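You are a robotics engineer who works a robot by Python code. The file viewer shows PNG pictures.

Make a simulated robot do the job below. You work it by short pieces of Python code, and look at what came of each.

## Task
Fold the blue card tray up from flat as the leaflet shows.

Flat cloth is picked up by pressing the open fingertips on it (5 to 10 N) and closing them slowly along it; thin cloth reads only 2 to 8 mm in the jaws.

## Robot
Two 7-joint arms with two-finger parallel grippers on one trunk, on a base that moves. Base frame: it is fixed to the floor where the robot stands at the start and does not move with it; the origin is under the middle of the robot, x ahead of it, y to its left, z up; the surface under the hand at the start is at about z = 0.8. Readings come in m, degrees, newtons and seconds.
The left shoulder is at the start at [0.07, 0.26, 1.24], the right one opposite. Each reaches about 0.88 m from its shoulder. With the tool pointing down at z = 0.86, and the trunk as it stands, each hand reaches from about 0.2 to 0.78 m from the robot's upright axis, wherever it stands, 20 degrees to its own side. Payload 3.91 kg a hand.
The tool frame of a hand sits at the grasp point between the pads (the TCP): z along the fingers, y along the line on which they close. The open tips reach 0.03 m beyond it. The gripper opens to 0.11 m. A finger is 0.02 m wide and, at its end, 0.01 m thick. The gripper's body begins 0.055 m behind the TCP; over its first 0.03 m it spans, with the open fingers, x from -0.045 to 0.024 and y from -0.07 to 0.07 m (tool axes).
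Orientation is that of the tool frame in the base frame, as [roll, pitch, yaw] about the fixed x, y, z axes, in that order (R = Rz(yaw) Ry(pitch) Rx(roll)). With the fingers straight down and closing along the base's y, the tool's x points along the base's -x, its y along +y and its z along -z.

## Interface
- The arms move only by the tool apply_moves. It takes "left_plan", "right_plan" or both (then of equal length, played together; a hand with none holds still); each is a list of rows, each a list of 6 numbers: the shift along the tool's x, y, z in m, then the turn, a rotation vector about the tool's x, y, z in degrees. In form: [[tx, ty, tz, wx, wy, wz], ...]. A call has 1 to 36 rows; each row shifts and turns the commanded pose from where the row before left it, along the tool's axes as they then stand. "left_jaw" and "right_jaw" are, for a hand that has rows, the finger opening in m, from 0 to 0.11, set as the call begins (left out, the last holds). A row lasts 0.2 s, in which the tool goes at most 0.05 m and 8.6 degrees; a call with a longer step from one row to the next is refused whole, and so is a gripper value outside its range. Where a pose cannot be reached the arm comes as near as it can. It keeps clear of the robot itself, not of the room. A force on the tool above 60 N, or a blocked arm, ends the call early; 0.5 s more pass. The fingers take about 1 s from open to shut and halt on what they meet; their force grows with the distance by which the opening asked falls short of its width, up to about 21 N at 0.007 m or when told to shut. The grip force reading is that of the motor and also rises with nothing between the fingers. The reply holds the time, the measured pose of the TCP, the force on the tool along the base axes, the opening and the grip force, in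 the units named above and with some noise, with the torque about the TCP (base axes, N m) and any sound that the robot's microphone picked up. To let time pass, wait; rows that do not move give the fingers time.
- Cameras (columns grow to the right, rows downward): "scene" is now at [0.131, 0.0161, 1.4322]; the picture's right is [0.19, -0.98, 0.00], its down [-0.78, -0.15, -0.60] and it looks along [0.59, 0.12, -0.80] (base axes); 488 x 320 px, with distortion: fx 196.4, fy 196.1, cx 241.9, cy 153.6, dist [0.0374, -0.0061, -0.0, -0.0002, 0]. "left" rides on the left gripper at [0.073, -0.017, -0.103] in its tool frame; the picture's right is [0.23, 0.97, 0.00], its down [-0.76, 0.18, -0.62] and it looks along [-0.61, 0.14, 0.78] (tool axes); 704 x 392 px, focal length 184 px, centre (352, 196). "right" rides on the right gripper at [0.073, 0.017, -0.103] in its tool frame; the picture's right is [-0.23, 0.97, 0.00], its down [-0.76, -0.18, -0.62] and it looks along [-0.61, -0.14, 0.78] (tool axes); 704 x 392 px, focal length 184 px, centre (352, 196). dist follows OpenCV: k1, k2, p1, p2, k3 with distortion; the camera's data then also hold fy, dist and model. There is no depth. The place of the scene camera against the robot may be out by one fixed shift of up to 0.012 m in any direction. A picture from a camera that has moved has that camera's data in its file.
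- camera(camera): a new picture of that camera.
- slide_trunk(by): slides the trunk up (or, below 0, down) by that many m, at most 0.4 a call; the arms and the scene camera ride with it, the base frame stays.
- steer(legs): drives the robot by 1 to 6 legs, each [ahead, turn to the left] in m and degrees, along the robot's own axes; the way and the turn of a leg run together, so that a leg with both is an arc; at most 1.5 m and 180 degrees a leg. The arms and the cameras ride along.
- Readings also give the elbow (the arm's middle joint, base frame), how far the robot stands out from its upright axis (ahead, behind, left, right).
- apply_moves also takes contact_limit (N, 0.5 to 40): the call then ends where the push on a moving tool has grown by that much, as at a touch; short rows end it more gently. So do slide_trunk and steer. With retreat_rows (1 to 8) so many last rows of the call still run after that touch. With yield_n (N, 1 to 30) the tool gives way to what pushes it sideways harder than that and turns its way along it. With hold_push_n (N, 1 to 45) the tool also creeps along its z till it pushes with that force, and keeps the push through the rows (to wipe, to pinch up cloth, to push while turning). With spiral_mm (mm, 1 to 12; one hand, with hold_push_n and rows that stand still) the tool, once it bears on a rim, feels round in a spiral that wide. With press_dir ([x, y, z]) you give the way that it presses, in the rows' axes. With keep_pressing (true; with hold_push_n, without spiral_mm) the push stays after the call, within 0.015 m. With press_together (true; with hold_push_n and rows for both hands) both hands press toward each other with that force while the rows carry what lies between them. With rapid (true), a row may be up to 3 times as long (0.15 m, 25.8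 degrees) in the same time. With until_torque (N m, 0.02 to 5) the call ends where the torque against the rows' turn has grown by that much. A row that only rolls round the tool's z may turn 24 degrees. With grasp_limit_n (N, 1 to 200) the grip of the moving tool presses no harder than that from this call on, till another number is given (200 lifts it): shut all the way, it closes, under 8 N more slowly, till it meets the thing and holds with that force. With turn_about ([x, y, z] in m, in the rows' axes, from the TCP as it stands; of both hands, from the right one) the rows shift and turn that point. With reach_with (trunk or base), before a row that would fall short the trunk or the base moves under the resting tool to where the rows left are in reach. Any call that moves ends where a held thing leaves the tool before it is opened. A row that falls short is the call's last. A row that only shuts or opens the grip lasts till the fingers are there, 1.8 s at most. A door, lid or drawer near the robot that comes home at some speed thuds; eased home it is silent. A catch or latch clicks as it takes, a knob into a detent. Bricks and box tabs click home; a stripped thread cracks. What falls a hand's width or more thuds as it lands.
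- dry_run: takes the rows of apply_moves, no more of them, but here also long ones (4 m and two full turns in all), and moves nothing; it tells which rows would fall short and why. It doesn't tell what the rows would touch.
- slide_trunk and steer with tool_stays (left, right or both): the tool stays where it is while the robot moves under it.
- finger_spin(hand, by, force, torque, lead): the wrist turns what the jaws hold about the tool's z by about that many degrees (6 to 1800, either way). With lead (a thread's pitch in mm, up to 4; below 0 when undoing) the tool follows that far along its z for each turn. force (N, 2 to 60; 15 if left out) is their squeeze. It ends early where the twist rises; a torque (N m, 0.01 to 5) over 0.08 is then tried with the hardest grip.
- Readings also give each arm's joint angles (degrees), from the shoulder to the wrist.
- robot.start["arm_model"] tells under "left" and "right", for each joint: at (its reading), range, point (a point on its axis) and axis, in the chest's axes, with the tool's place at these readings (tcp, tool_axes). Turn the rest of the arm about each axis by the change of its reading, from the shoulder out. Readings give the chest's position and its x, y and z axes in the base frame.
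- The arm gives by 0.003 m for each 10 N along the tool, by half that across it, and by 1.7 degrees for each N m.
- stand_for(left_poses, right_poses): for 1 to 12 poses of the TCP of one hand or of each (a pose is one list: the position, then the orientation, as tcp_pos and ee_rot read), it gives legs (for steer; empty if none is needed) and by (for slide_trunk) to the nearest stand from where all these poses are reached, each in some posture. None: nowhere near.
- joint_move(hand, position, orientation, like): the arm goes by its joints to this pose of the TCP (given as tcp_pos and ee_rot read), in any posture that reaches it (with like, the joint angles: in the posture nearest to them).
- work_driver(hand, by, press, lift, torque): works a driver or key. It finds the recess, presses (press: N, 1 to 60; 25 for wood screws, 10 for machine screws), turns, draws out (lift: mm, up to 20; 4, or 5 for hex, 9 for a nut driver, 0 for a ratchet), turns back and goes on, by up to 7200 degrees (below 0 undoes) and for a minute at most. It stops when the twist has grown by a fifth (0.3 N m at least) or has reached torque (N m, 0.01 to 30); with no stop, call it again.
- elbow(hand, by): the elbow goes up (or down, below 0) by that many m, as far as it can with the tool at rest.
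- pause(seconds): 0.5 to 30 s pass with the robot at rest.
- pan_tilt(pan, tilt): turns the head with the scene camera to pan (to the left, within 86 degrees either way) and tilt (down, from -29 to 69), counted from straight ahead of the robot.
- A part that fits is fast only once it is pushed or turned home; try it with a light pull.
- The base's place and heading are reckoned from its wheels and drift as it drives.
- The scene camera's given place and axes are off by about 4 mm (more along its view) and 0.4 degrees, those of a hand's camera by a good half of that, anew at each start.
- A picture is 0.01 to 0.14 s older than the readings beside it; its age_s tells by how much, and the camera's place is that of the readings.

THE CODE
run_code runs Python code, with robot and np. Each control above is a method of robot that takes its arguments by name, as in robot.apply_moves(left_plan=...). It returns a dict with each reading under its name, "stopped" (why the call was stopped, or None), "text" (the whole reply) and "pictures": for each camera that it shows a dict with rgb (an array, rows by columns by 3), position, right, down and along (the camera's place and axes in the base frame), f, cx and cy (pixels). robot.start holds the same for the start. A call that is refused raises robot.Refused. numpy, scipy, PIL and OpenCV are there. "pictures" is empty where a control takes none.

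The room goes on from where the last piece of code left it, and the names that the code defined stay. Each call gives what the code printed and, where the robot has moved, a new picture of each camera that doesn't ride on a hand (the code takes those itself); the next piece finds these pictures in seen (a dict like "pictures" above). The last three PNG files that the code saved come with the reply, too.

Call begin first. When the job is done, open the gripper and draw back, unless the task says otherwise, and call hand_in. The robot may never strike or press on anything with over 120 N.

Request:
begin()

```text
The code runs in /workdir/runs/start0.
time: 0.0
left_tcp_pos: [0.5526, 0.3085, 1.0885]
left_ee_rot: [179.9, 0.0, 180.0]
left_contact_force: [-0.7, 0.6, -0.2]
left_moment: [0.03, -0.03, -0.02]
left_finger_gap: 0.11
left_grasp_force: 0.2
left_joint angles: [114.8, 36.2, -110.4, 93.4, -83.6, 19.5, 144.7]
left_elbow: [0.3652, 0.4606, 1.3671]
right_tcp_pos: [0.3727, -0.0972, 1.0671]
right_ee_rot: [180.0, 0.0, 179.9]
right_contact_force: [0.3, -0.2, -0.1]
right_moment: [-0.02, -0.01, 0.01]
right_finger_gap: 0.11
right_grasp_force: 0.1
right_joint angles: [106.6, 15.3, -88.4, 131.4, -83.6, 15.9, -152.9]
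right_elbow: [0.4251, -0.328, 1.3481]
trunk travel left (down, up): [-0.75, 0.19]
robot x, y, heading: [-0.0011, -0.0021, -0.1]
stands out: [0.606, 0.284, 0.54, 0.398]
chest position: [-0.0003, 0.0018, 1.2405]
chest axes: [[1.0, 0.0, -0.0002], [0.0, 1.0, -0.0001], [0.0002, 0.0001, 1.0]]
head pan, tilt: [11.2, 52.8]
at 0 s; pictures: scene
```

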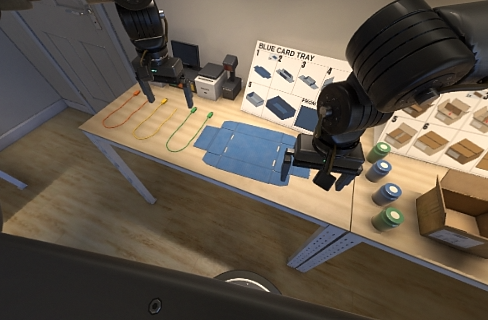

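```python
from PIL import Image
import cv2, json
print(robot.start.keys())
print(robot.start['arm_model'])
for c in ['left','right','scene']:
    r=robot.camera(camera=c)
    p=r['pictures'][c]
    print(c,{k:v for k,v in p.items() if k!='rgb'})
    im=Image.fromarray(p['rgb']); im=im.resize((im.width*2,im.height*2),Image.LANCZOS); im.save(c+'.png')
```

```text
dict_keys(['stopped', 'text', 'time', 'left_tcp_pos', 'left_ee_rot', 'left_contact_force', 'left_moment', 'left_finger_gap', 'left_grasp_force', 'left_joint angles', 'left_elbow', 'right_tcp_pos', 'right_ee_rot', 'right_contact_force', 'right_moment', 'right_finger_gap', 'right_grasp_force', 'right_joint angles', 'right_elbow', 'trunk travel left (down, up)', 'robot x, y, heading', 'stands out', 'chest position', 'chest axes', 'head pan, tilt', 'pictures', 'arm_model'])
{'left': {'at': [114.84, 36.2, -110.44, 93.38, -83.65, 19.49, 144.69], 'range': [[-66.0, 170.0], [-23.0, 147.0], [-147.0, 147.0], [2.0, 144.0], [-84.0, 84.0], [-115.0, 115.0], [-172.0, 172.0]], 'point': [[0.0698, 0.1877, 0.0001], [0.0698, 0.26, 0.0001], [0.1529, 0.3271, 0.0386], [0.367, 0.46, 0.1259], [0.5311, 0.2937, 0.112], [0.5522, 0.3086, 0.0389], [0.5523, 0.3086, -0.0161]], 'axis': [[0.0, -1.0, -0.0001], [-0.4203, -0.0001, 0.9074], [-0.7323, -0.5905, -0.3393], [0.2067, 0.2819, -0.9369], [-0.7693, -0.5449, -0.3337], [-0.578, 0.816, 0.0], [-0.0001, 0.0, 1.0]], 'slides': [False, False, False, False, False, False, False], 'tcp': [0.5523, 0.3086, -0.1511], 'tool_axes': [[-1.0, 0.0, -0.0001], [0.0, 1.0, 0.0], [0.0001, 0.0, -1.0]]}, 'right': {'at': [106.64, 15.34, -88.42, 131.37, -83.65, 15.93, -152.86], 'range': [[-66.0, 170.0], [-23.0, 147.0], [-147.0, 147.0], [2.0, 144.0], [-84.0, 84.0], [-115.0, 115.0], [-172.0, 172.0]], 'point': [[0.0698, -0.1879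, 0.0001], [0.0698, -0.2603, 0.0001], [0.1747, -0.2903, 0.0314], [0.427, -0.3305, 0.1078], [0.3545, -0.1084, 0.0917], [0.3735, -0.0986, 0.0172], [0.3735, -0.0986, -0.0378]], 'axis': [[0.0, -1.0, -0.0001], [0.2865, 0.0001, -0.9581], [0.924, -0.2645, 0.2762], [-0.2933, -0.0266, 0.9556], [0.8556, 0.4387, 0.2748], [-0.4564, 0.8898, 0.0005], [0.0001, 0.0006, -1.0]], 'slides': [False, False, False, False, False, False, False], 'tcp': [0.3735, -0.0985, -0.1728], 'tool_axes': [[-1.0, -0.0002, -0.0001], [-0.0002, 1.0, 0.0006], [0.0001, 0.0006, -1.0]]}}
left {'position': array([0.4786, 0.2923, 1.1923]), 'right': array([-0.2274,  0.9738, -0.0015]), 'down': array([0.7611, 0.1787, 0.6236]), 'along': array([ 0.6075,  0.1407, -0.7818]), 'f': 184.2, 'cx': 352.0, 'cy': 196.0, 'age_s': 0.027}
right {'position': array([ 0.3005, -0.0784,  1.1709]), 'right': array([2.279e-01, 9.737e-01, 7.000e-04]), 'down': array([ 0.762 , -0.1788,  0.6224]), 'along': array([ 0.6061, -0.1413, -0.7827]), 'f': 184.2, 'cx': 352.0, 'cy': 196.0, 'age_s': 0.046}
scene {'position': array([0.131 , 0.0161, 1.4322]), 'right': array([ 1.938e-01, -9.810e-01,  1.000e-04]), 'down': array([-0.7817, -0.1545, -0.6042]), 'along': array([ 0.5928,  0.1171, -0.7968]), 'f': 196.4, 'cx': 241.9, 'cy': 153.6, 'fy': 196.1, 'dist': array([ 0.0374, -0.0061, -0.    , -0.0002,  0.    ]), 'model': 'radial', 'age_s': 0.038}
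at 0 s; pictures: left.png, right.png, scene.png
```

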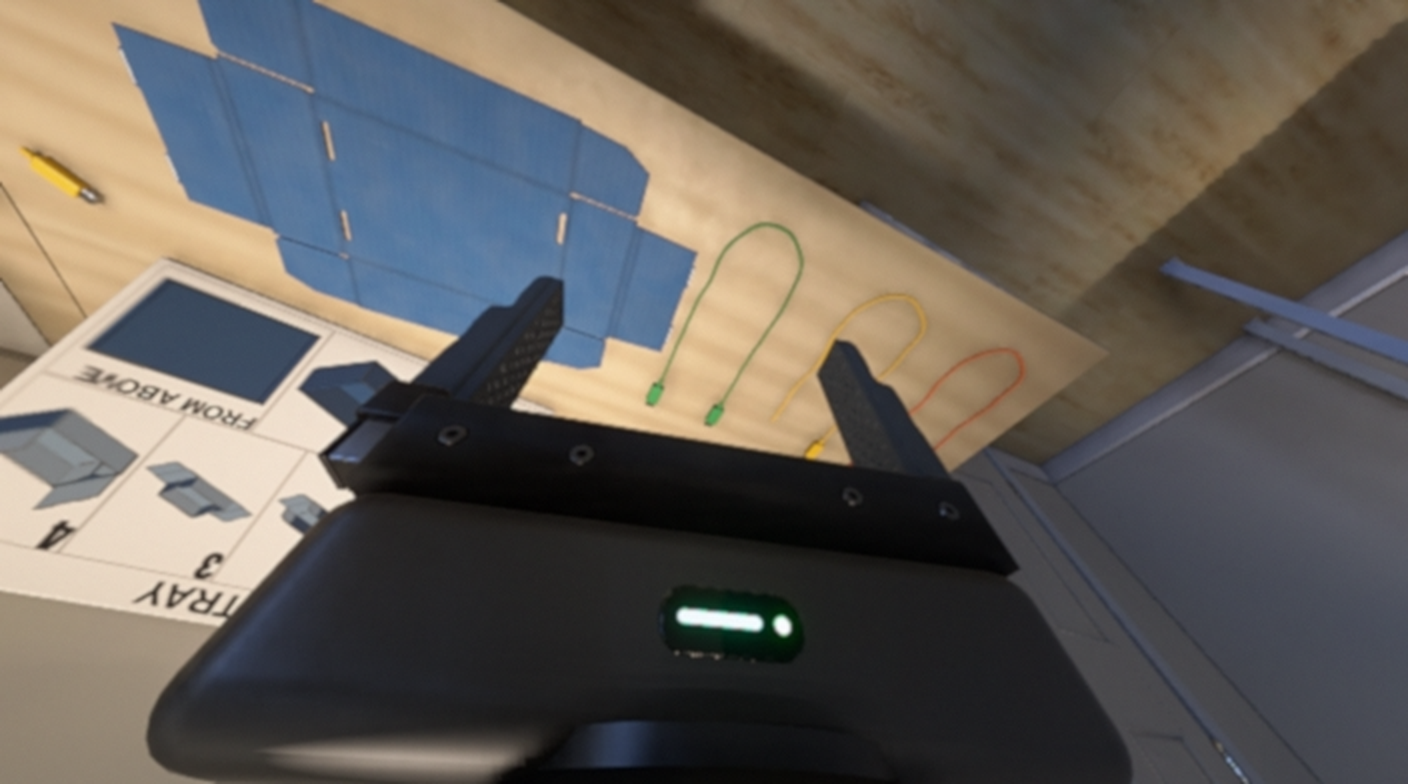

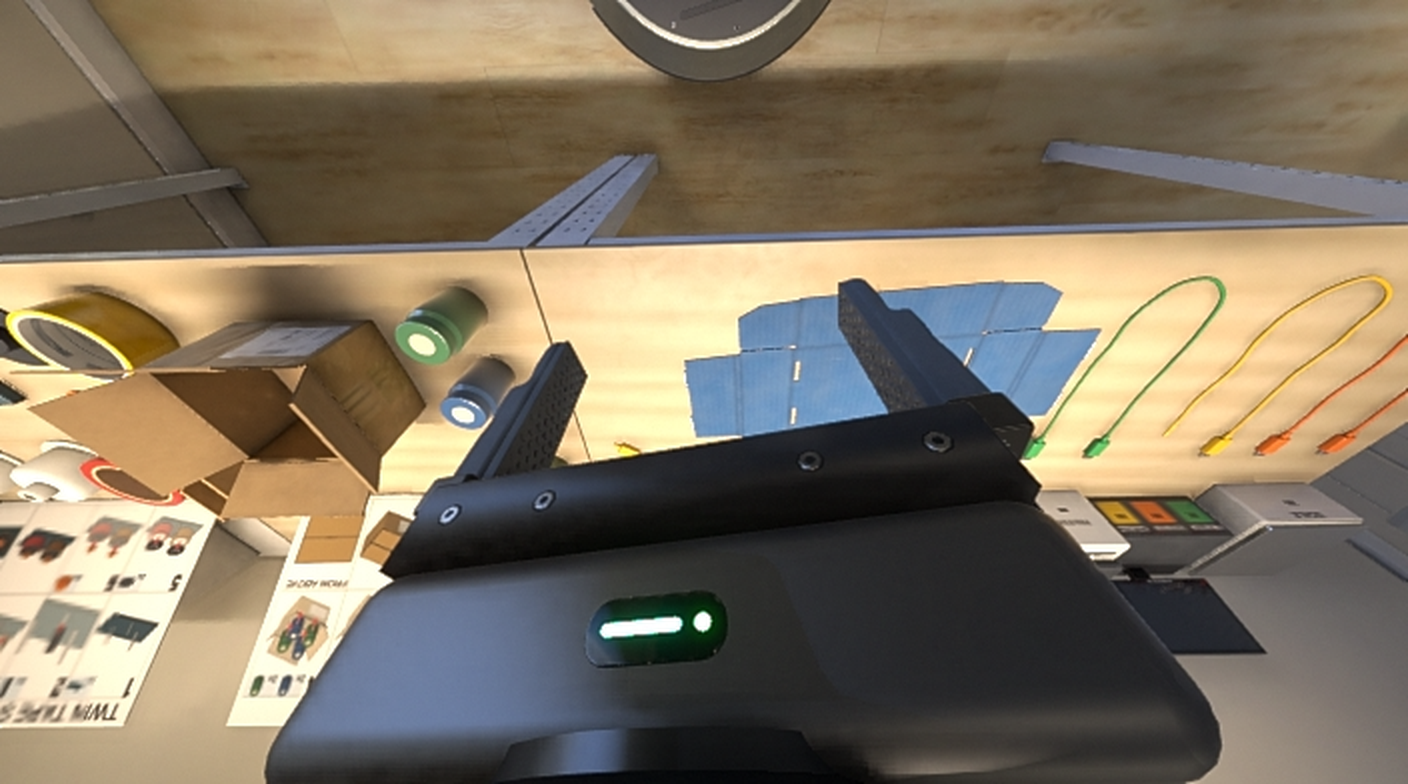

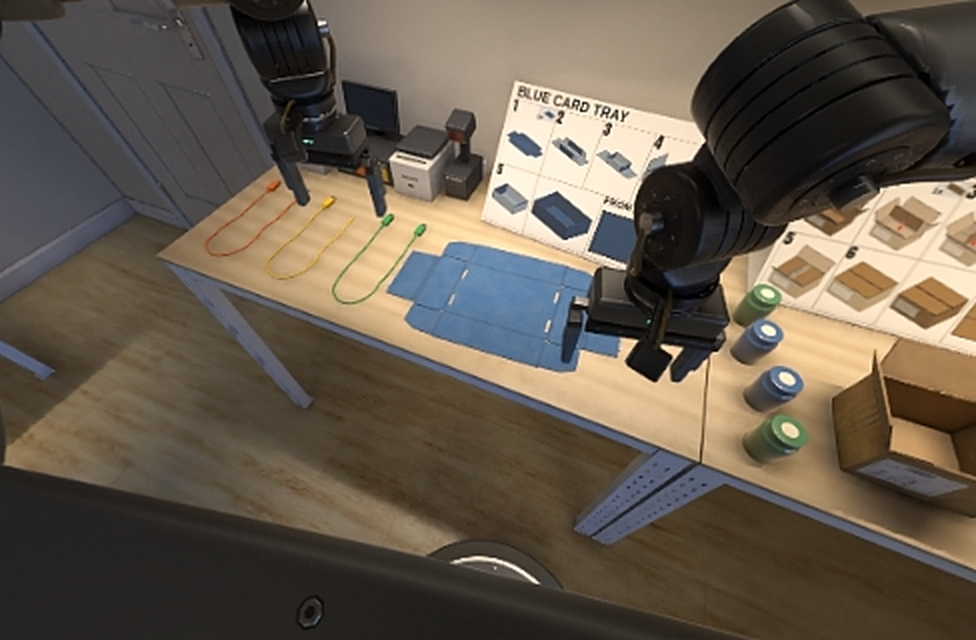

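```python
from scipy.spatial.transform import Rotation as Rot
import numpy as np
np.set_printoptions(precision=4,suppress=True,linewidth=150)
S={'last':robot.start}
def Rm(rpy): return Rot.from_euler('xyz',rpy,degrees=True).as_matrix()
def rpy(R): return Rot.from_matrix(R).as_euler('xyz',degrees=True)
def upd(r):
    if 'left_tcp_pos' in r: S['last']=r
    return r
def pose(h):
    r=S['last']; return np.array(r[h+'_tcp_pos'],float),Rm(r[h+'_ee_rot'])
def show(r=None,hs=('left','right')):
    r=r or S['last']
    print('t',r.get('time'),'stopped:',r.get('stopped'))
    for h in hs:
        print(' ',h,np.array(r[h+'_tcp_pos']),r[h+'_ee_rot'],'F',r[h+'_contact_force'],'gap',r[h+'_finger_gap'],'g',r[h+'_grasp_force'])
    for l in r['text'].split('\n'):
        if any(w in l.lower() for w in ['sound','click','thud','short','heard','micro']): print('  !',l)
def rows_between(p0,R0,p1,R1,n):
    rv=Rot.from_matrix(R0.T@R1).as_rotvec()
    rows=[];R=R0.copy()
    dR=Rot.from_rotvec(rv/n).as_matrix()
    for i in range(n):
        d=R.T@((p1-p0)/n)
        rows.append(list(d)+list(np.degrees(rv/n)))
        R=R@dR
    return rows
def nsteps(p0,R0,p1,R1,v=0.04,w=7):
    a=np.degrees(np.linalg.norm(Rot.from_matrix(R0.T@R1).as_rotvec()))
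    return max(1,int(np.ceil(np.linalg.norm(p1-p0)/v)),int(np.ceil(a/w)))
def goto(L=None,R=None,v=0.04,w=7,lj=None,rj=None,dry=False,**kw):
    T={}
    if L is not None:T['left']=L
    if R is not None:T['right']=R
    n=1;Q={}
    for h,(p,Rt) in T.items():
        p0,R0=pose(h)
        p=p0 if p is None else np.array(p,float)
        Rt=R0 if Rt is None else (Rm(Rt) if np.shape(Rt)==(3,) else np.array(Rt))
        Q[h]=(p0,R0,p,Rt); n=max(n,nsteps(p0,R0,p,Rt,v,w))
    plans={h+'_plan':rows_between(*Q[h],n) for h in Q}
    if dry:
        r=robot.dry_run(**plans);print(r['text']);return r
    for i in range(0,n,36):
        a={k:v_[i:i+36] for k,v_ in plans.items()}
        if lj is not None:a['left_jaw']=lj
        if rj is not None:a['right_jaw']=rj
        r=upd(robot.apply_moves(**a,**kw))
        if r['stopped']: break
    return r
def cam(c):
    r=robot.camera(camera=c); return r['pictures'][c]
def proj(p,X):
    X=np.atleast_2d(X)-p['position']
    x=X@p['right']/(X@p['along']); y=X@p['down']/(X@p['along'])
    if 'dist' in p:
        k=p['dist'];r2=x*x+y*y;s=1+k[0]*r2+k[1]*r2*r2+k[4]*r2**3
        x,y=x*s+2*k[2]*x*y+k[3]*(r2+2*x*x),y*s+k[2]*(r2+2*y*y)+2*k[3]*x*y
    return np.stack([p['cx']+p['f']*x,p['cy']+p.get('fy',p['f'])*y],1)
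def ray(p,u,v):
    x=(u-p['cx'])/p['f'];y=(v-p['cy'])/p.get('fy',p['f'])
    if 'dist' in p:
        k=p['dist'];x0,y0=x,y
        for _ in range(10):
            r2=x*x+y*y;s=1+k[0]*r2+k[1]*r2*r2;x=x0/s;y=y0/s
    d=p['along']+x*p['right']+y*p['down'];return d/np.linalg.norm(d)
def unproj(p,u,v,z):
    d=ray(p,u,v);return p['position']+d*(z-p['position'][2])/d[2]
def save(p,name,s=2,box=None,rot=False):
    im=Image.fromarray(p['rgb'])
    if box: im=im.crop(box)
    im=im.resize((int(im.width*s),int(im.height*s)),Image.BICUBIC)
    if rot: im=im.rotate(180)
    im.save(name+'.png')
p=cam('scene')
for uv in [(241,110),(258,40),(80,128),(351,231),(193,143),(309,177)]:
    print(uv,unproj(p,*uv,0.8))
r=goto(R=([0.36,-0.36,1.12],[180,0,180]));show()
p=cam('scene');save(p,'scene',5,(180,20,400,210))
```

```text
(241, 110) [0.8612 0.1648 0.8   ]
(258, 40) [1.6118 0.1929 0.8   ]
(80, 128) [0.6021 0.8312 0.8   ]
(351, 231) [ 0.3731 -0.2778  0.8   ]
(193, 143) [0.6164 0.3214 0.8   ]
(309, 177) [ 0.5429 -0.1548  0.8   ]
t 1.8 stopped: None
  left [0.5523 0.3087 1.0885] [179.9, 0.0, 180.0] F [-0.1, 1.0, 0.0] gap 0.11 g 0.1
  right [ 0.3659 -0.2686  1.1028] [180.0, 0.0, 179.9] F [-0.5, -0.4, -0.6] gap 0.11 g 0.0
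  ! right hand out of reach, approached as far as the arm can: row 5 (row 5: joint 4, 5, 7 at its end (1 is at the shoulder); short by 0.019 m and 0.0 degrees)
at 2 s; pictures: scene, scene.png
```

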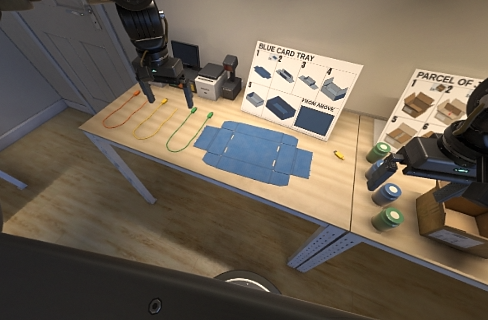

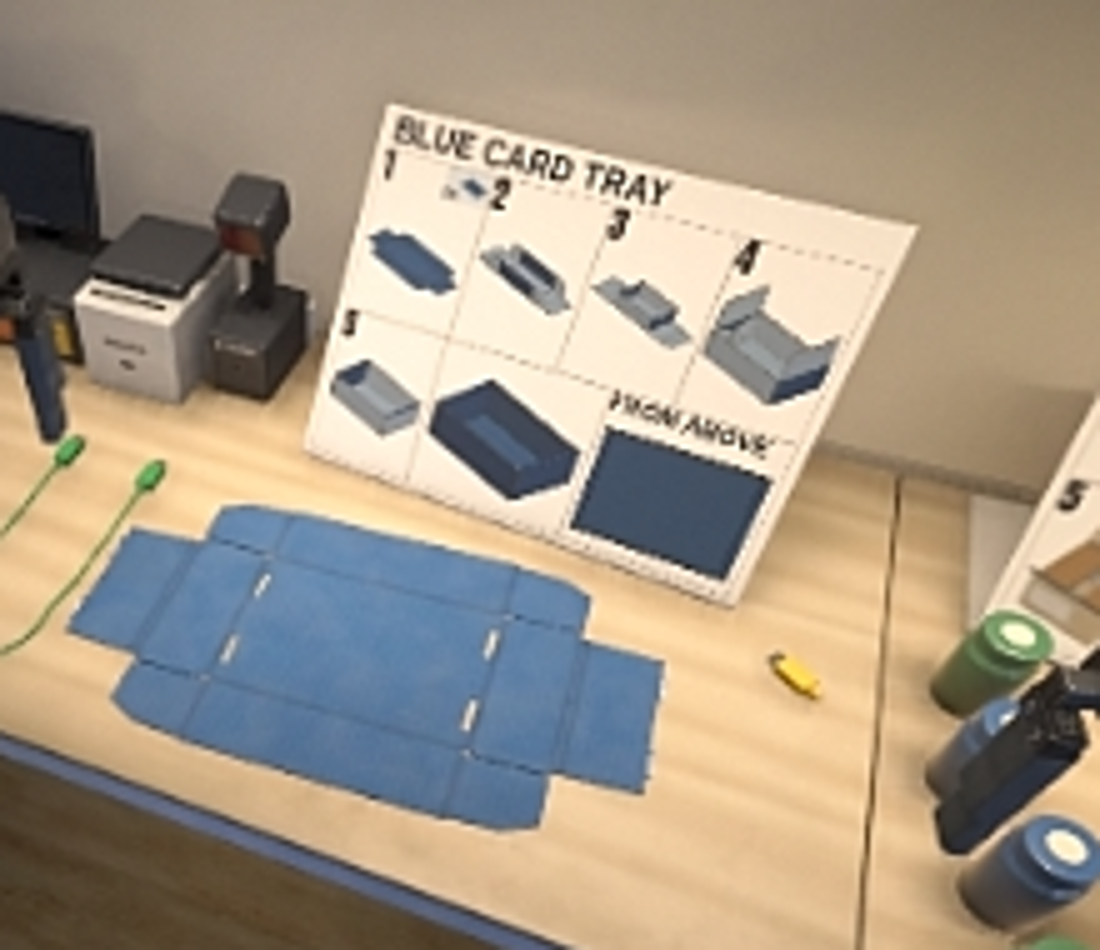

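```python
p=cam('scene')
def q(u,v): return (180+u/5-0.4,20+v/5-0.4)
for n,uv in dict(leafBL=(305,452),leafBR=(735,605),baseFL=(272,555),baseFR=(505,617),baseNL=(207,678),baseNR=(470,755),endLF=(133,528),endLN=(68,630),endRF=(665,662),endRN=(645,795),edge1=(0,738),edge2=(570,948),knife=(795,675),plug=(150,475)).items():
    print(n,unproj(p,*q(*uv),0.8))
print(S['last']['text'])
```

```text
leafBL [0.8616 0.167  0.8   ]
leafBR [ 0.739  -0.2289  0.8   ]
baseFL [0.7208 0.1684 0.8   ]
baseFR [ 0.6884 -0.0399  0.8   ]
baseNL [0.5774 0.19   0.8   ]
baseNR [ 0.5455 -0.0245  0.8   ]
endLF [0.7291 0.2994 0.8   ]
endLN [0.6034 0.3162 0.8   ]
endRF [ 0.6652 -0.1703  0.8   ]
endRN [ 0.5359 -0.1536  0.8   ]
edge1 [0.4911 0.3305 0.8   ]
edge2 [ 0.4076 -0.1039  0.8   ]
knife [ 0.6717 -0.2709  0.8   ]
plug [0.8005 0.3049 0.8   ]
time: 1.8
left_tcp_pos: [0.5523, 0.3087, 1.0885]
left_ee_rot: [179.9, 0.0, 180.0]
left_contact_force: [-0.1, 1.0, 0.0]
left_moment: [0.0, -0.04, -0.02]
left_finger_gap: 0.11
left_grasp_force: 0.1
left_joint angles: [114.7, 36.2, -110.5, 93.3, -83.6, 19.4, 144.7]
left_elbow: [0.3652, 0.4606, 1.3671]
right_tcp_pos: [0.3659, -0.2686, 1.1028]
right_ee_rot: [180.0, 0.0, 179.9]
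right_contact_force: [-0.5, -0.4, -0.6]
right_moment: [0.04, -0.02, 0.01]
right_finger_gap: 0.11
right_grasp_force: 0.0
right_joint angles: [118.2, 45.2, -95.0, 141.9, -83.4, 24.1, -172.7]
right_elbow: [0.3269, -0.507, 1.3762]
right hand out of reach, approached as far as the arm can: row 5 (row 5: joint 4, 5, 7 at its end (1 is at the shoulder); short by 0.019 m and 0.0 degrees)
right joints allow a turn about the tool's z of: [340.0, 0.0]
trunk travel left (down, up): [-0.75, 0.19]
robot x, y, heading: [-0.0011, -0.0021, -0.1]
stands out: [0.606, 0.284, 0.54, 0.575]
chest position: [-0.0004, 0.0003, 1.2403]
chest axes: [[1.0, 0.0, 0.0003], [0.0, 1.0, -0.0002], [-0.0003, 0.0002, 1.0]]
head pan, tilt: [11.2, 52.8]
at 2 s; pictures: none, as the robot has not moved
```

```python
r=upd(robot.steer(legs=[[0,52],[0.19,0],[0,-60.7]]));print(r['text'])
r=upd(robot.pan_tilt(pan=0,tilt=52))
p=cam('scene');save(p,'scene',3)
```

```text
time: 8.4
left_tcp_pos: [0.7143, 0.353, 1.0886]
left_ee_rot: [179.9, 0.0, 170.3]
left_contact_force: [-0.6, 1.3, 0.1]
left_moment: [0.01, -0.01, 0.0]
left_finger_gap: 0.11
left_grasp_force: 0.0
left_joint angles: [114.7, 36.3, -110.3, 93.5, -83.8, 19.4, 144.8]
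left_elbow: [0.5594, 0.5332, 1.3632]
right_tcp_pos: [0.433, -0.1842, 1.1017]
right_ee_rot: [180.0, 0.1, 170.3]
right_contact_force: [-0.2, -0.3, -0.4]
right_moment: [0.02, 0.03, 0.01]
right_finger_gap: 0.11
right_grasp_force: 0.0
right_joint angles: [118.1, 45.2, -94.8, 142.0, -83.5, 24.2, -172.6]
right_elbow: [0.3522, -0.4132, 1.3758]
trunk travel left (down, up): [-0.751, 0.189]
robot x, y, heading: [0.1167, 0.1409, -9.7]
stands out: [0.606, 0.284, 0.54, 0.574]
chest position: [0.1175, 0.1432, 1.2414]
chest axes: [[0.9855, -0.1697, -0.0001], [0.1697, 0.9855, -0.0004], [0.0002, 0.0004, 1.0]]
head pan, tilt: [11.2, 52.8]
at 10 s; pictures: scene, scene.png
```

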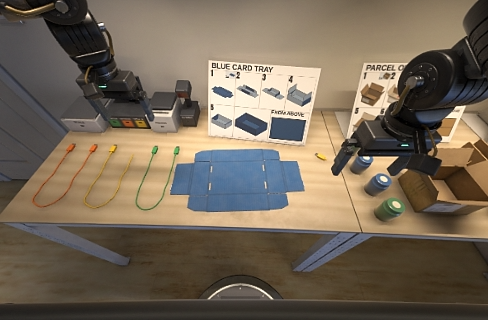

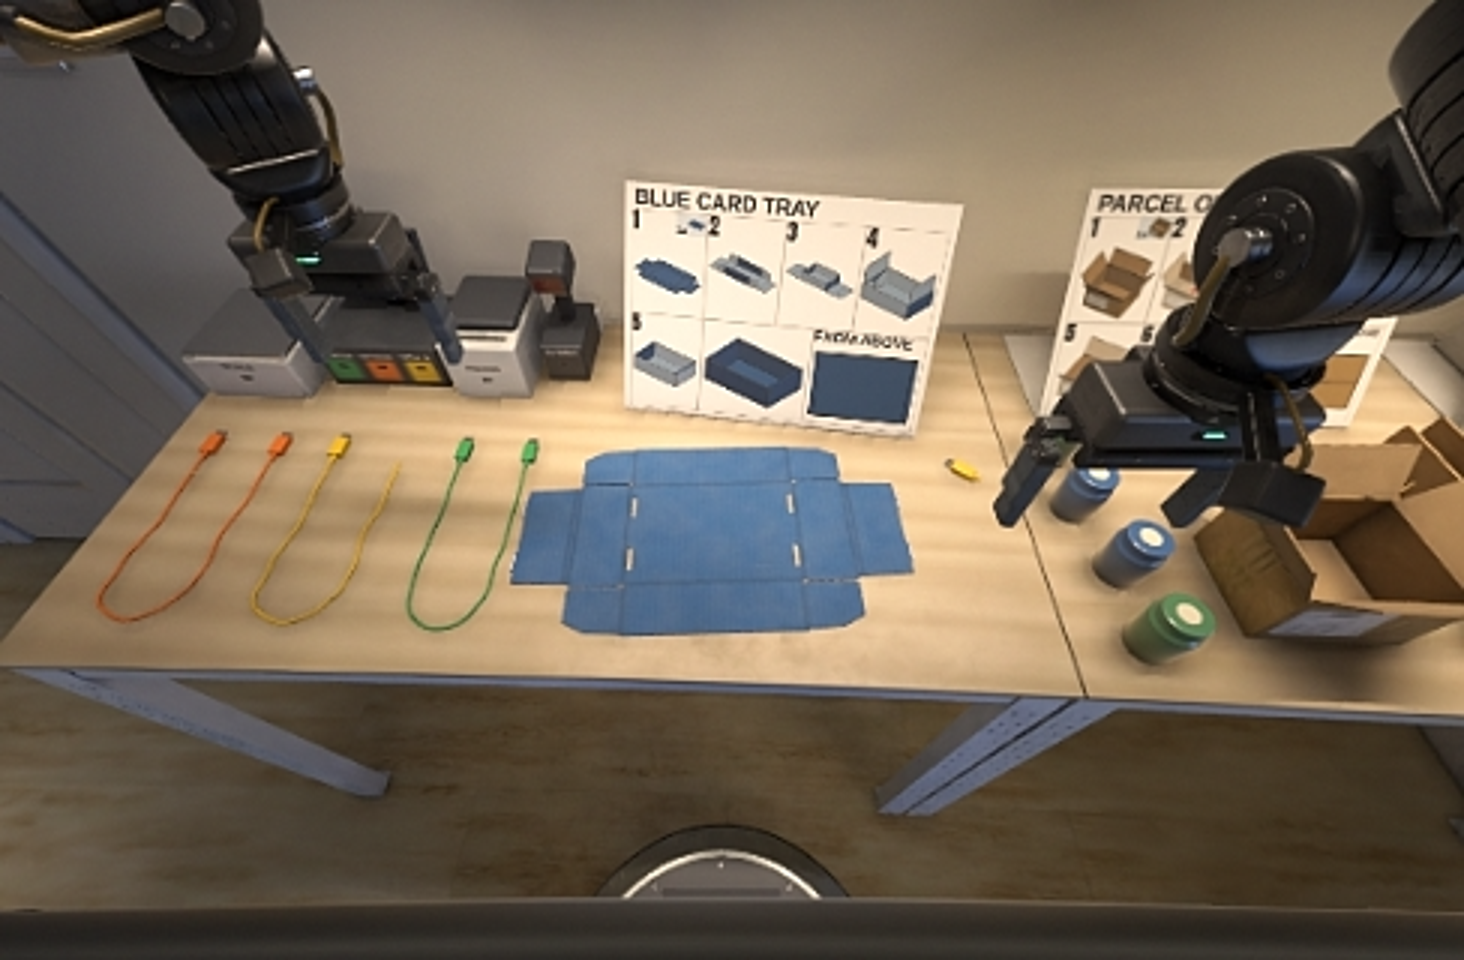

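```python
def Rz(a): return Rot.from_euler('z',a,degrees=True).as_matrix()
def Ry(a): return Rot.from_euler('y',a,degrees=True).as_matrix()
def Rx(a): return Rot.from_euler('x',a,degrees=True).as_matrix()
DOWN=Rm([180,0,180])
for n,uv in dict(leafBL=(625,407),leafBR=(915,436),e1=(0,668),e2=(1085,697)).items():
    print(n,unproj(p,uv[0]/3,uv[1]/3,0.8))
Rt=Rz(-15)@Ry(-35)@DOWN
print(Rt)
camp=np.array([0.58,0.02,1.10])
tcp=camp-Rt@np.array([0.073,0.017,-0.103]);print(tcp)
goto(R=(tcp,Rt),dry=True)
```

```text
leafBL [0.8619 0.1661 0.8   ]
leafBR [ 0.7374 -0.2327  0.8   ]
e1 [0.5949 0.824  0.8   ]
e2 [ 0.3731 -0.2747  0.8   ]
[[-0.7912  0.2588  0.554 ]
 [ 0.212   0.9659 -0.1485]
 [-0.5736  0.     -0.8192]]
[ 0.6904 -0.0272  1.0575]
every row is in reach
at 10 s; pictures: scene
```

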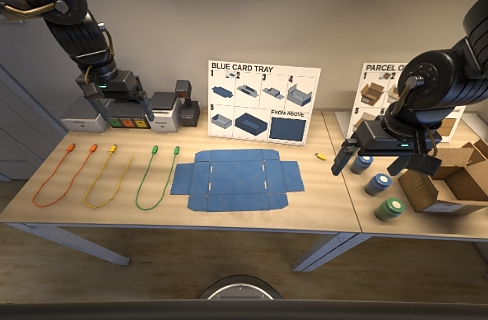

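```python
r=goto(R=(tcp,Rt),rj=0.0);show()
p=cam('right');save(p,'right',2,rot=True)
```

```text
t 11.7 stopped: None
  left [0.7146 0.3525 1.0891] [180.0, -0.1, 170.3] F [-0.2, -0.6, 0.1] gap 0.11 g 0.1
  right [ 0.6913 -0.0259  1.0601] [179.7, 34.9, 164.5] F [-0.9, -0.3, -0.5] gap 0.0 g 15.6
at 12 s; pictures: scene, right.png
```

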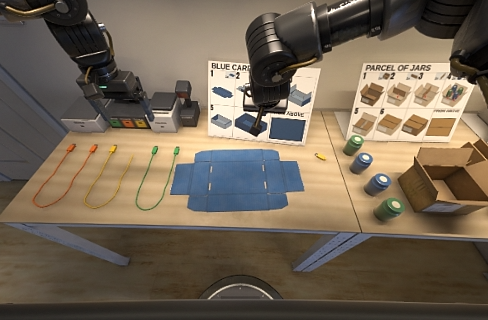

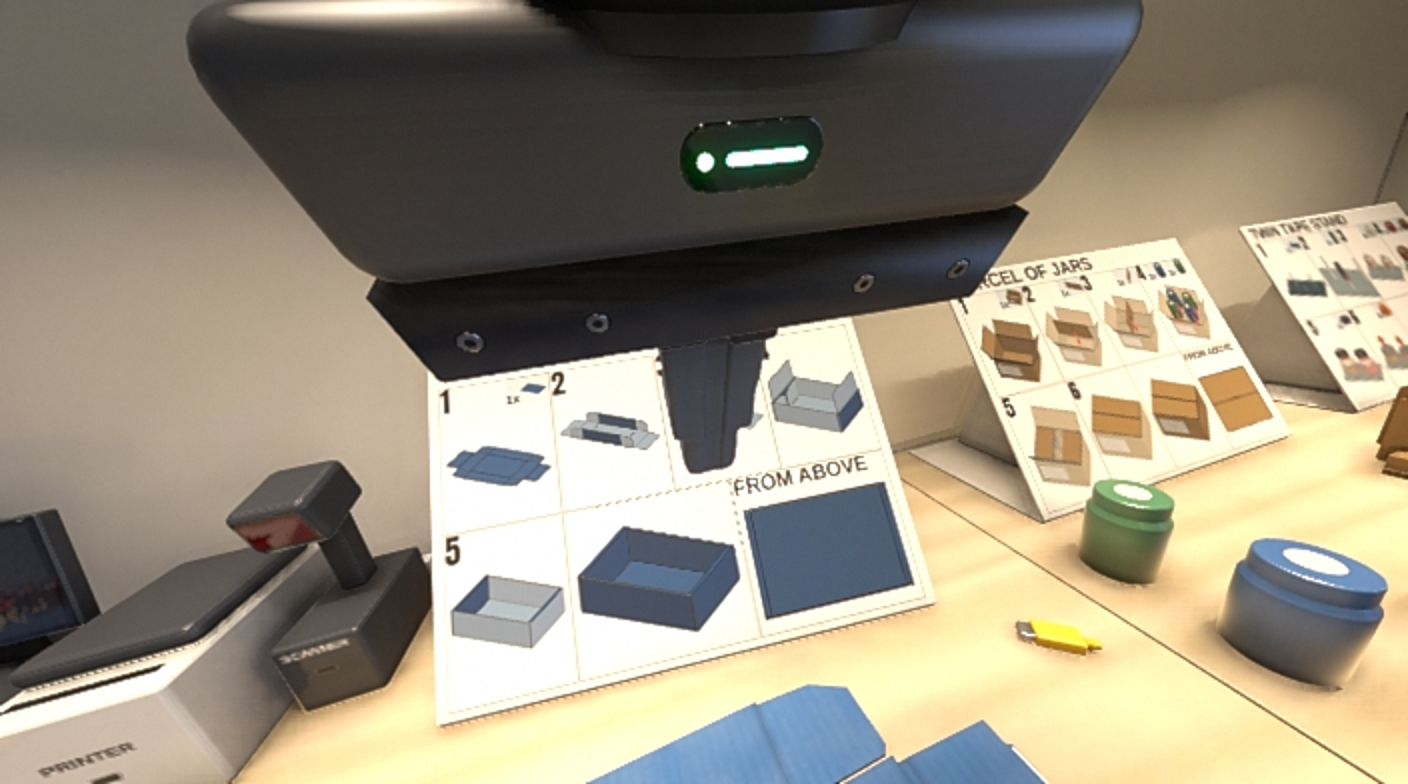

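```python
def tri(obs):
    A=np.zeros((3,3));b=np.zeros(3)
    for p_,u,v in obs:
        d=ray(p_,u,v);M=np.eye(3)-np.outer(d,d);A+=M;b+=M@p_['position']
    X=np.linalg.solve(A,b)
    return X,[np.round(proj(p_,X)[0]-[u,v],1).tolist() for p_,u,v in obs]
ps=seen['scene']
def ro(u,v,s=2): return (704-u/s-0.5,392-v/s-0.5)
print(tri([(ps,963/3,205/3),(p,*ro(850,320))]))
print(tri([(ps,625/3,407/3),(p,*ro(442,723))]))
print(tri([(ps,915/3,436/3),(p,*ro(934,603))]))
```

```text
(array([ 0.891 , -0.2951,  1.041 ]), [[1.5, 2.3], [4.0, 2.3]])
(array([0.8946, 0.1679, 0.7699]), [[-0.1, -0.4], [-0.2, -1.3]])
(array([ 0.7319, -0.2298,  0.8109]), [[0.2, -0.5], [-0.3, -1.6]])
at 12 s; pictures: none, as the robot has not moved
```

```python
Rt=Rz(-10)@Ry(-45)@DOWN
camp=np.array([0.67,0.02,1.05])
tcp=camp-Rt@np.array([0.073,0.017,-0.103]);print(tcp)
r=goto(R=(tcp,Rt),rj=0.11,contact_limit=5);show()
p=cam('right');save(p,'right',4,(170,20,520,260),rot=True)
```

```text
[ 0.7896 -0.0184  1.0288]
t 16.4 stopped: None
  left [0.7152 0.3537 1.0878] [180.0, -0.1, 170.3] F [1.3, -0.5, 0.3] gap 0.11 g 0.1
  right [ 0.7896 -0.0181  1.0259] [-179.8, 44.8, 170.5] F [-0.4, 0.0, 0.4] gap 0.1101 g 0.1
at 16 s; pictures: scene, right.png
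```

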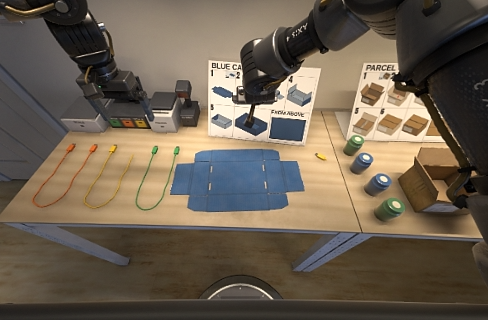

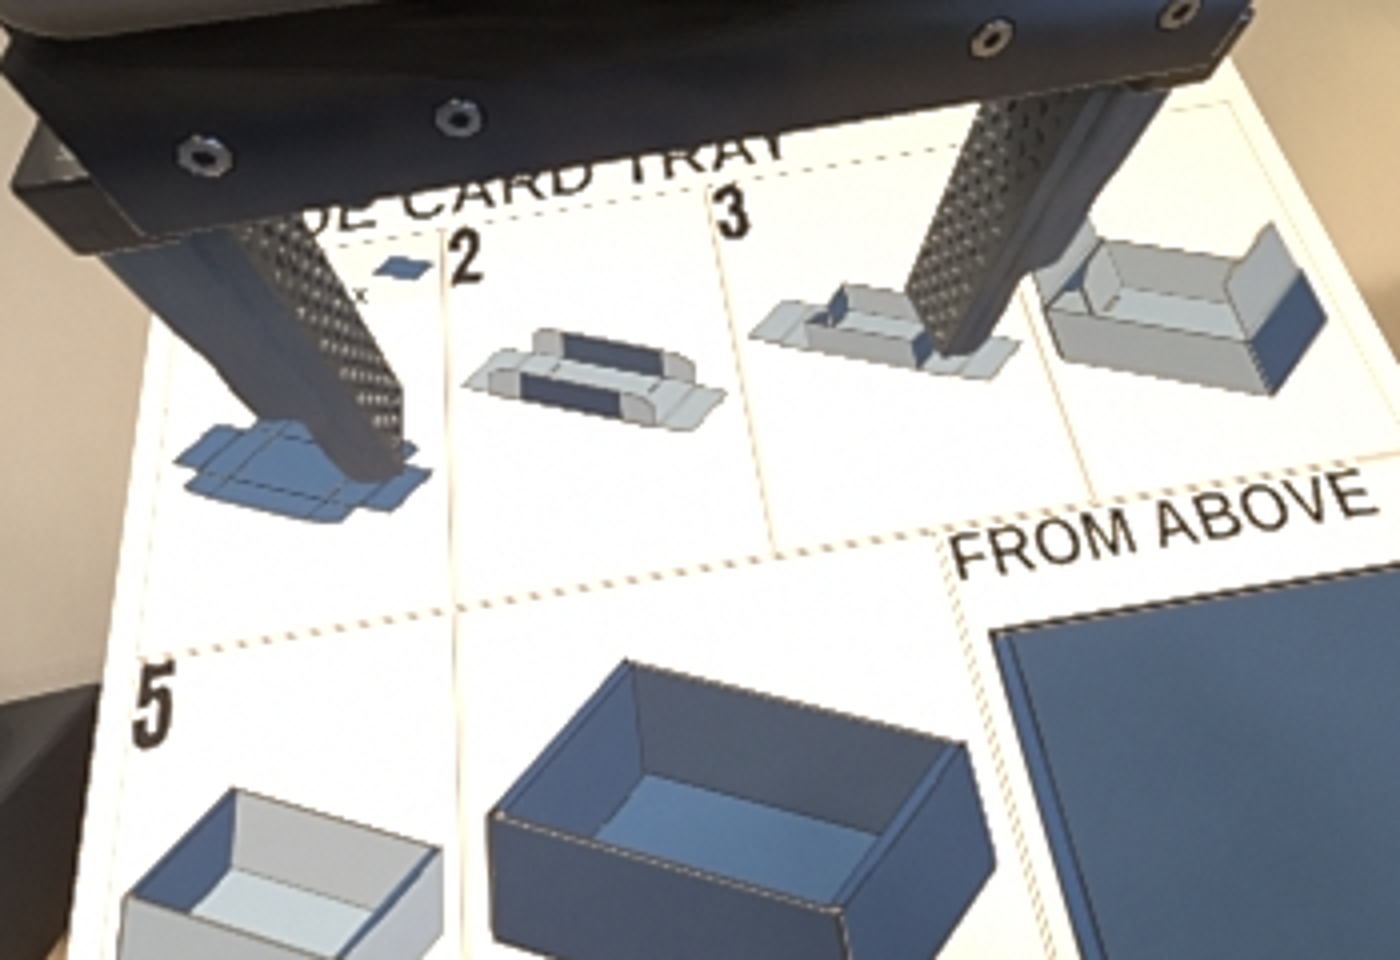

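```python
CAMOFF={'right':np.array([0.073,0.017,-0.103]),'left':np.array([0.073,-0.017,-0.103])}
def camto(h,camp,Rt,**kw):
    tcp=np.array(camp)-Rt@CAMOFF[h]
    return goto(**{('L' if h=='left' else 'R'):(tcp,Rt)},**kw)
Rt=Rz(0)@Ry(0)@DOWN
r=camto('right',[0.53,0.09,1.08],Rt,rj=0.0);show()
upd(robot.pause(seconds=0.5))
P1=cam('right');save(P1,'right',2,rot=True)
```

```text
t 18.3 stopped: None
  left [0.7152 0.3537 1.088 ] [180.0, -0.1, 170.3] F [0.8, -0.5, 0.4] gap 0.11 g 0.0
  right [0.602  0.0708 0.9778] [-179.7, 0.4, 180.0] F [0.1, 0.3, 1.1] gap 0.0 g 15.8
at 19 s; pictures: scene, right.png
```

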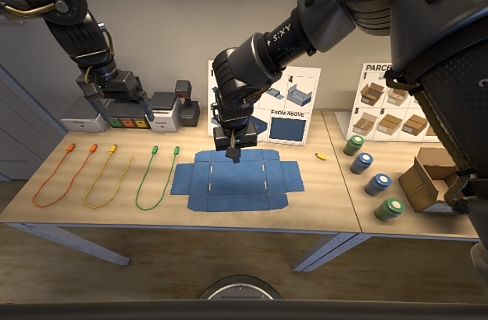

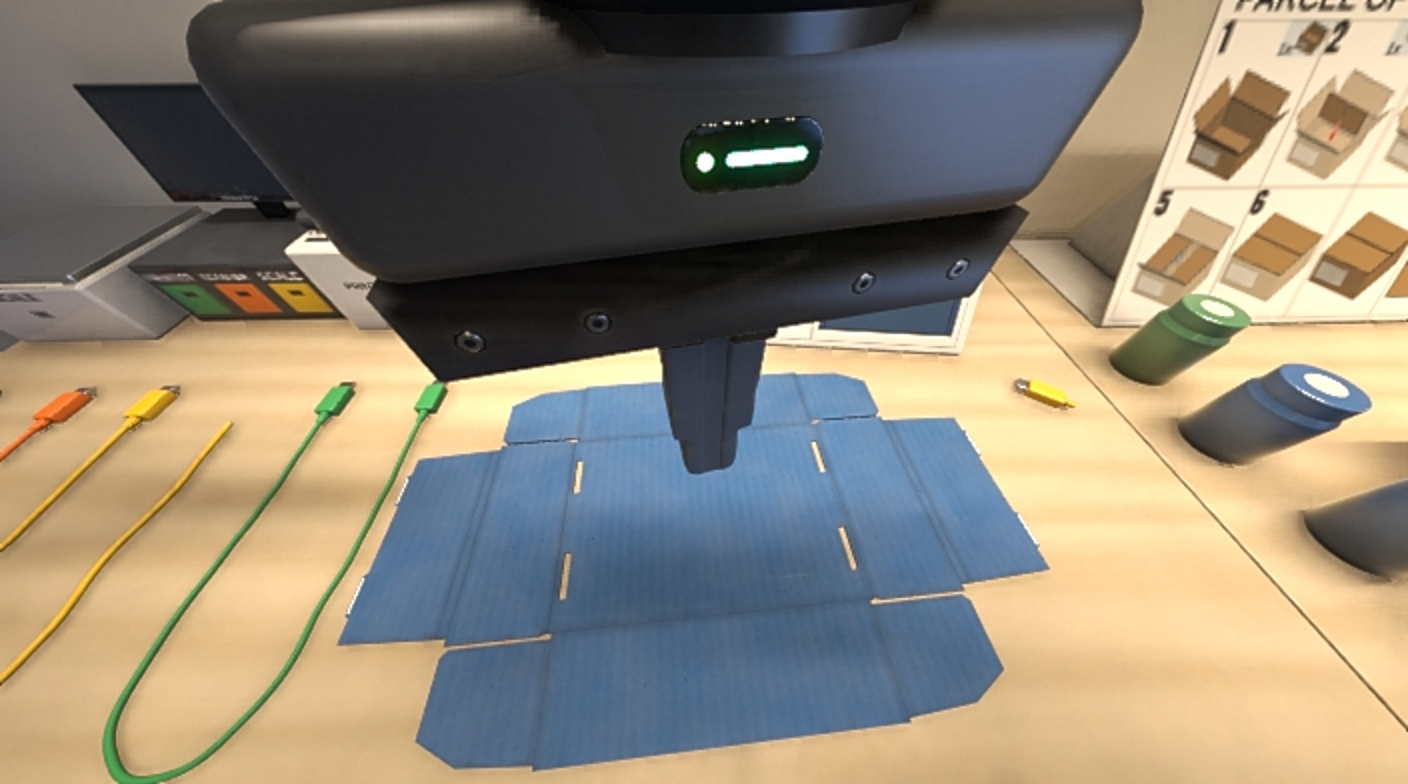

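```python
def snap(c):
    upd(robot.pause(seconds=0.5)); return cam(c)
r=camto('right',[0.50,-0.06,1.0],Rz(10)@DOWN);show(hs=['right'])
P2=snap('right');save(P2,'a',2,rot=True)
r=camto('right',[0.55,0.24,1.0],Rz(0)@DOWN);show(hs=['right'])
P3=snap('right');save(P3,'b',2,rot=True)
def ortho(p,c,ang,z,W=0.56,H=0.36,res=0.0004):
    # image up = +x of the frame, image left = +y
    nu,nv=int(W/res),int(H/res)
    uu,vv=np.meshgrid(np.arange(nu),np.arange(nv))
    y=(nu/2-uu)*res;x=(nv/2-vv)*res
    X=np.stack([x,y,0*x],-1).reshape(-1,3)@Rz(ang).T+[c[0],c[1],z]
    m=proj(p,X).astype(np.float32).reshape(nv,nu,2)
    return cv2.remap(p['rgb'],m[...,0],m[...,1],cv2.INTER_CUBIC)
o=[ortho(pp,(0.633,0.073),-8.7,0.8) for pp in (P1,P2,P3)]
Image.fromarray(np.stack([o[0][...,0],o[1][...,0],o[2][...,0]],-1)).save('c.png')
```

```text
t 19.6 stopped: None
  right [0.5948 0.0336 0.954 ] [-179.8, 0.4, -177.5] F [0.0, -0.4, 0.5] gap 0.0 g 16.5
  ! right hand out of reach, approached as far as the arm can: row 2 (row 2: joint 3, 7 at its end (1 is at the shoulder); short by 0.018 m and 1.0 degrees)
t 21.3 stopped: None
  right [0.6129 0.1513 0.9195] [179.7, 0.1, -179.0] F [0.1, 0.4, -0.2] gap 0.0 g 16.6
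  ! right hand out of reach, approached as far as the arm can: row 4 (row 4: joint 2, 7 at its end (1 is at the shoulder); short by 0.035 m and 0.0 degrees)
at 22 s; pictures: scene, a.png, b.png, c.png
```

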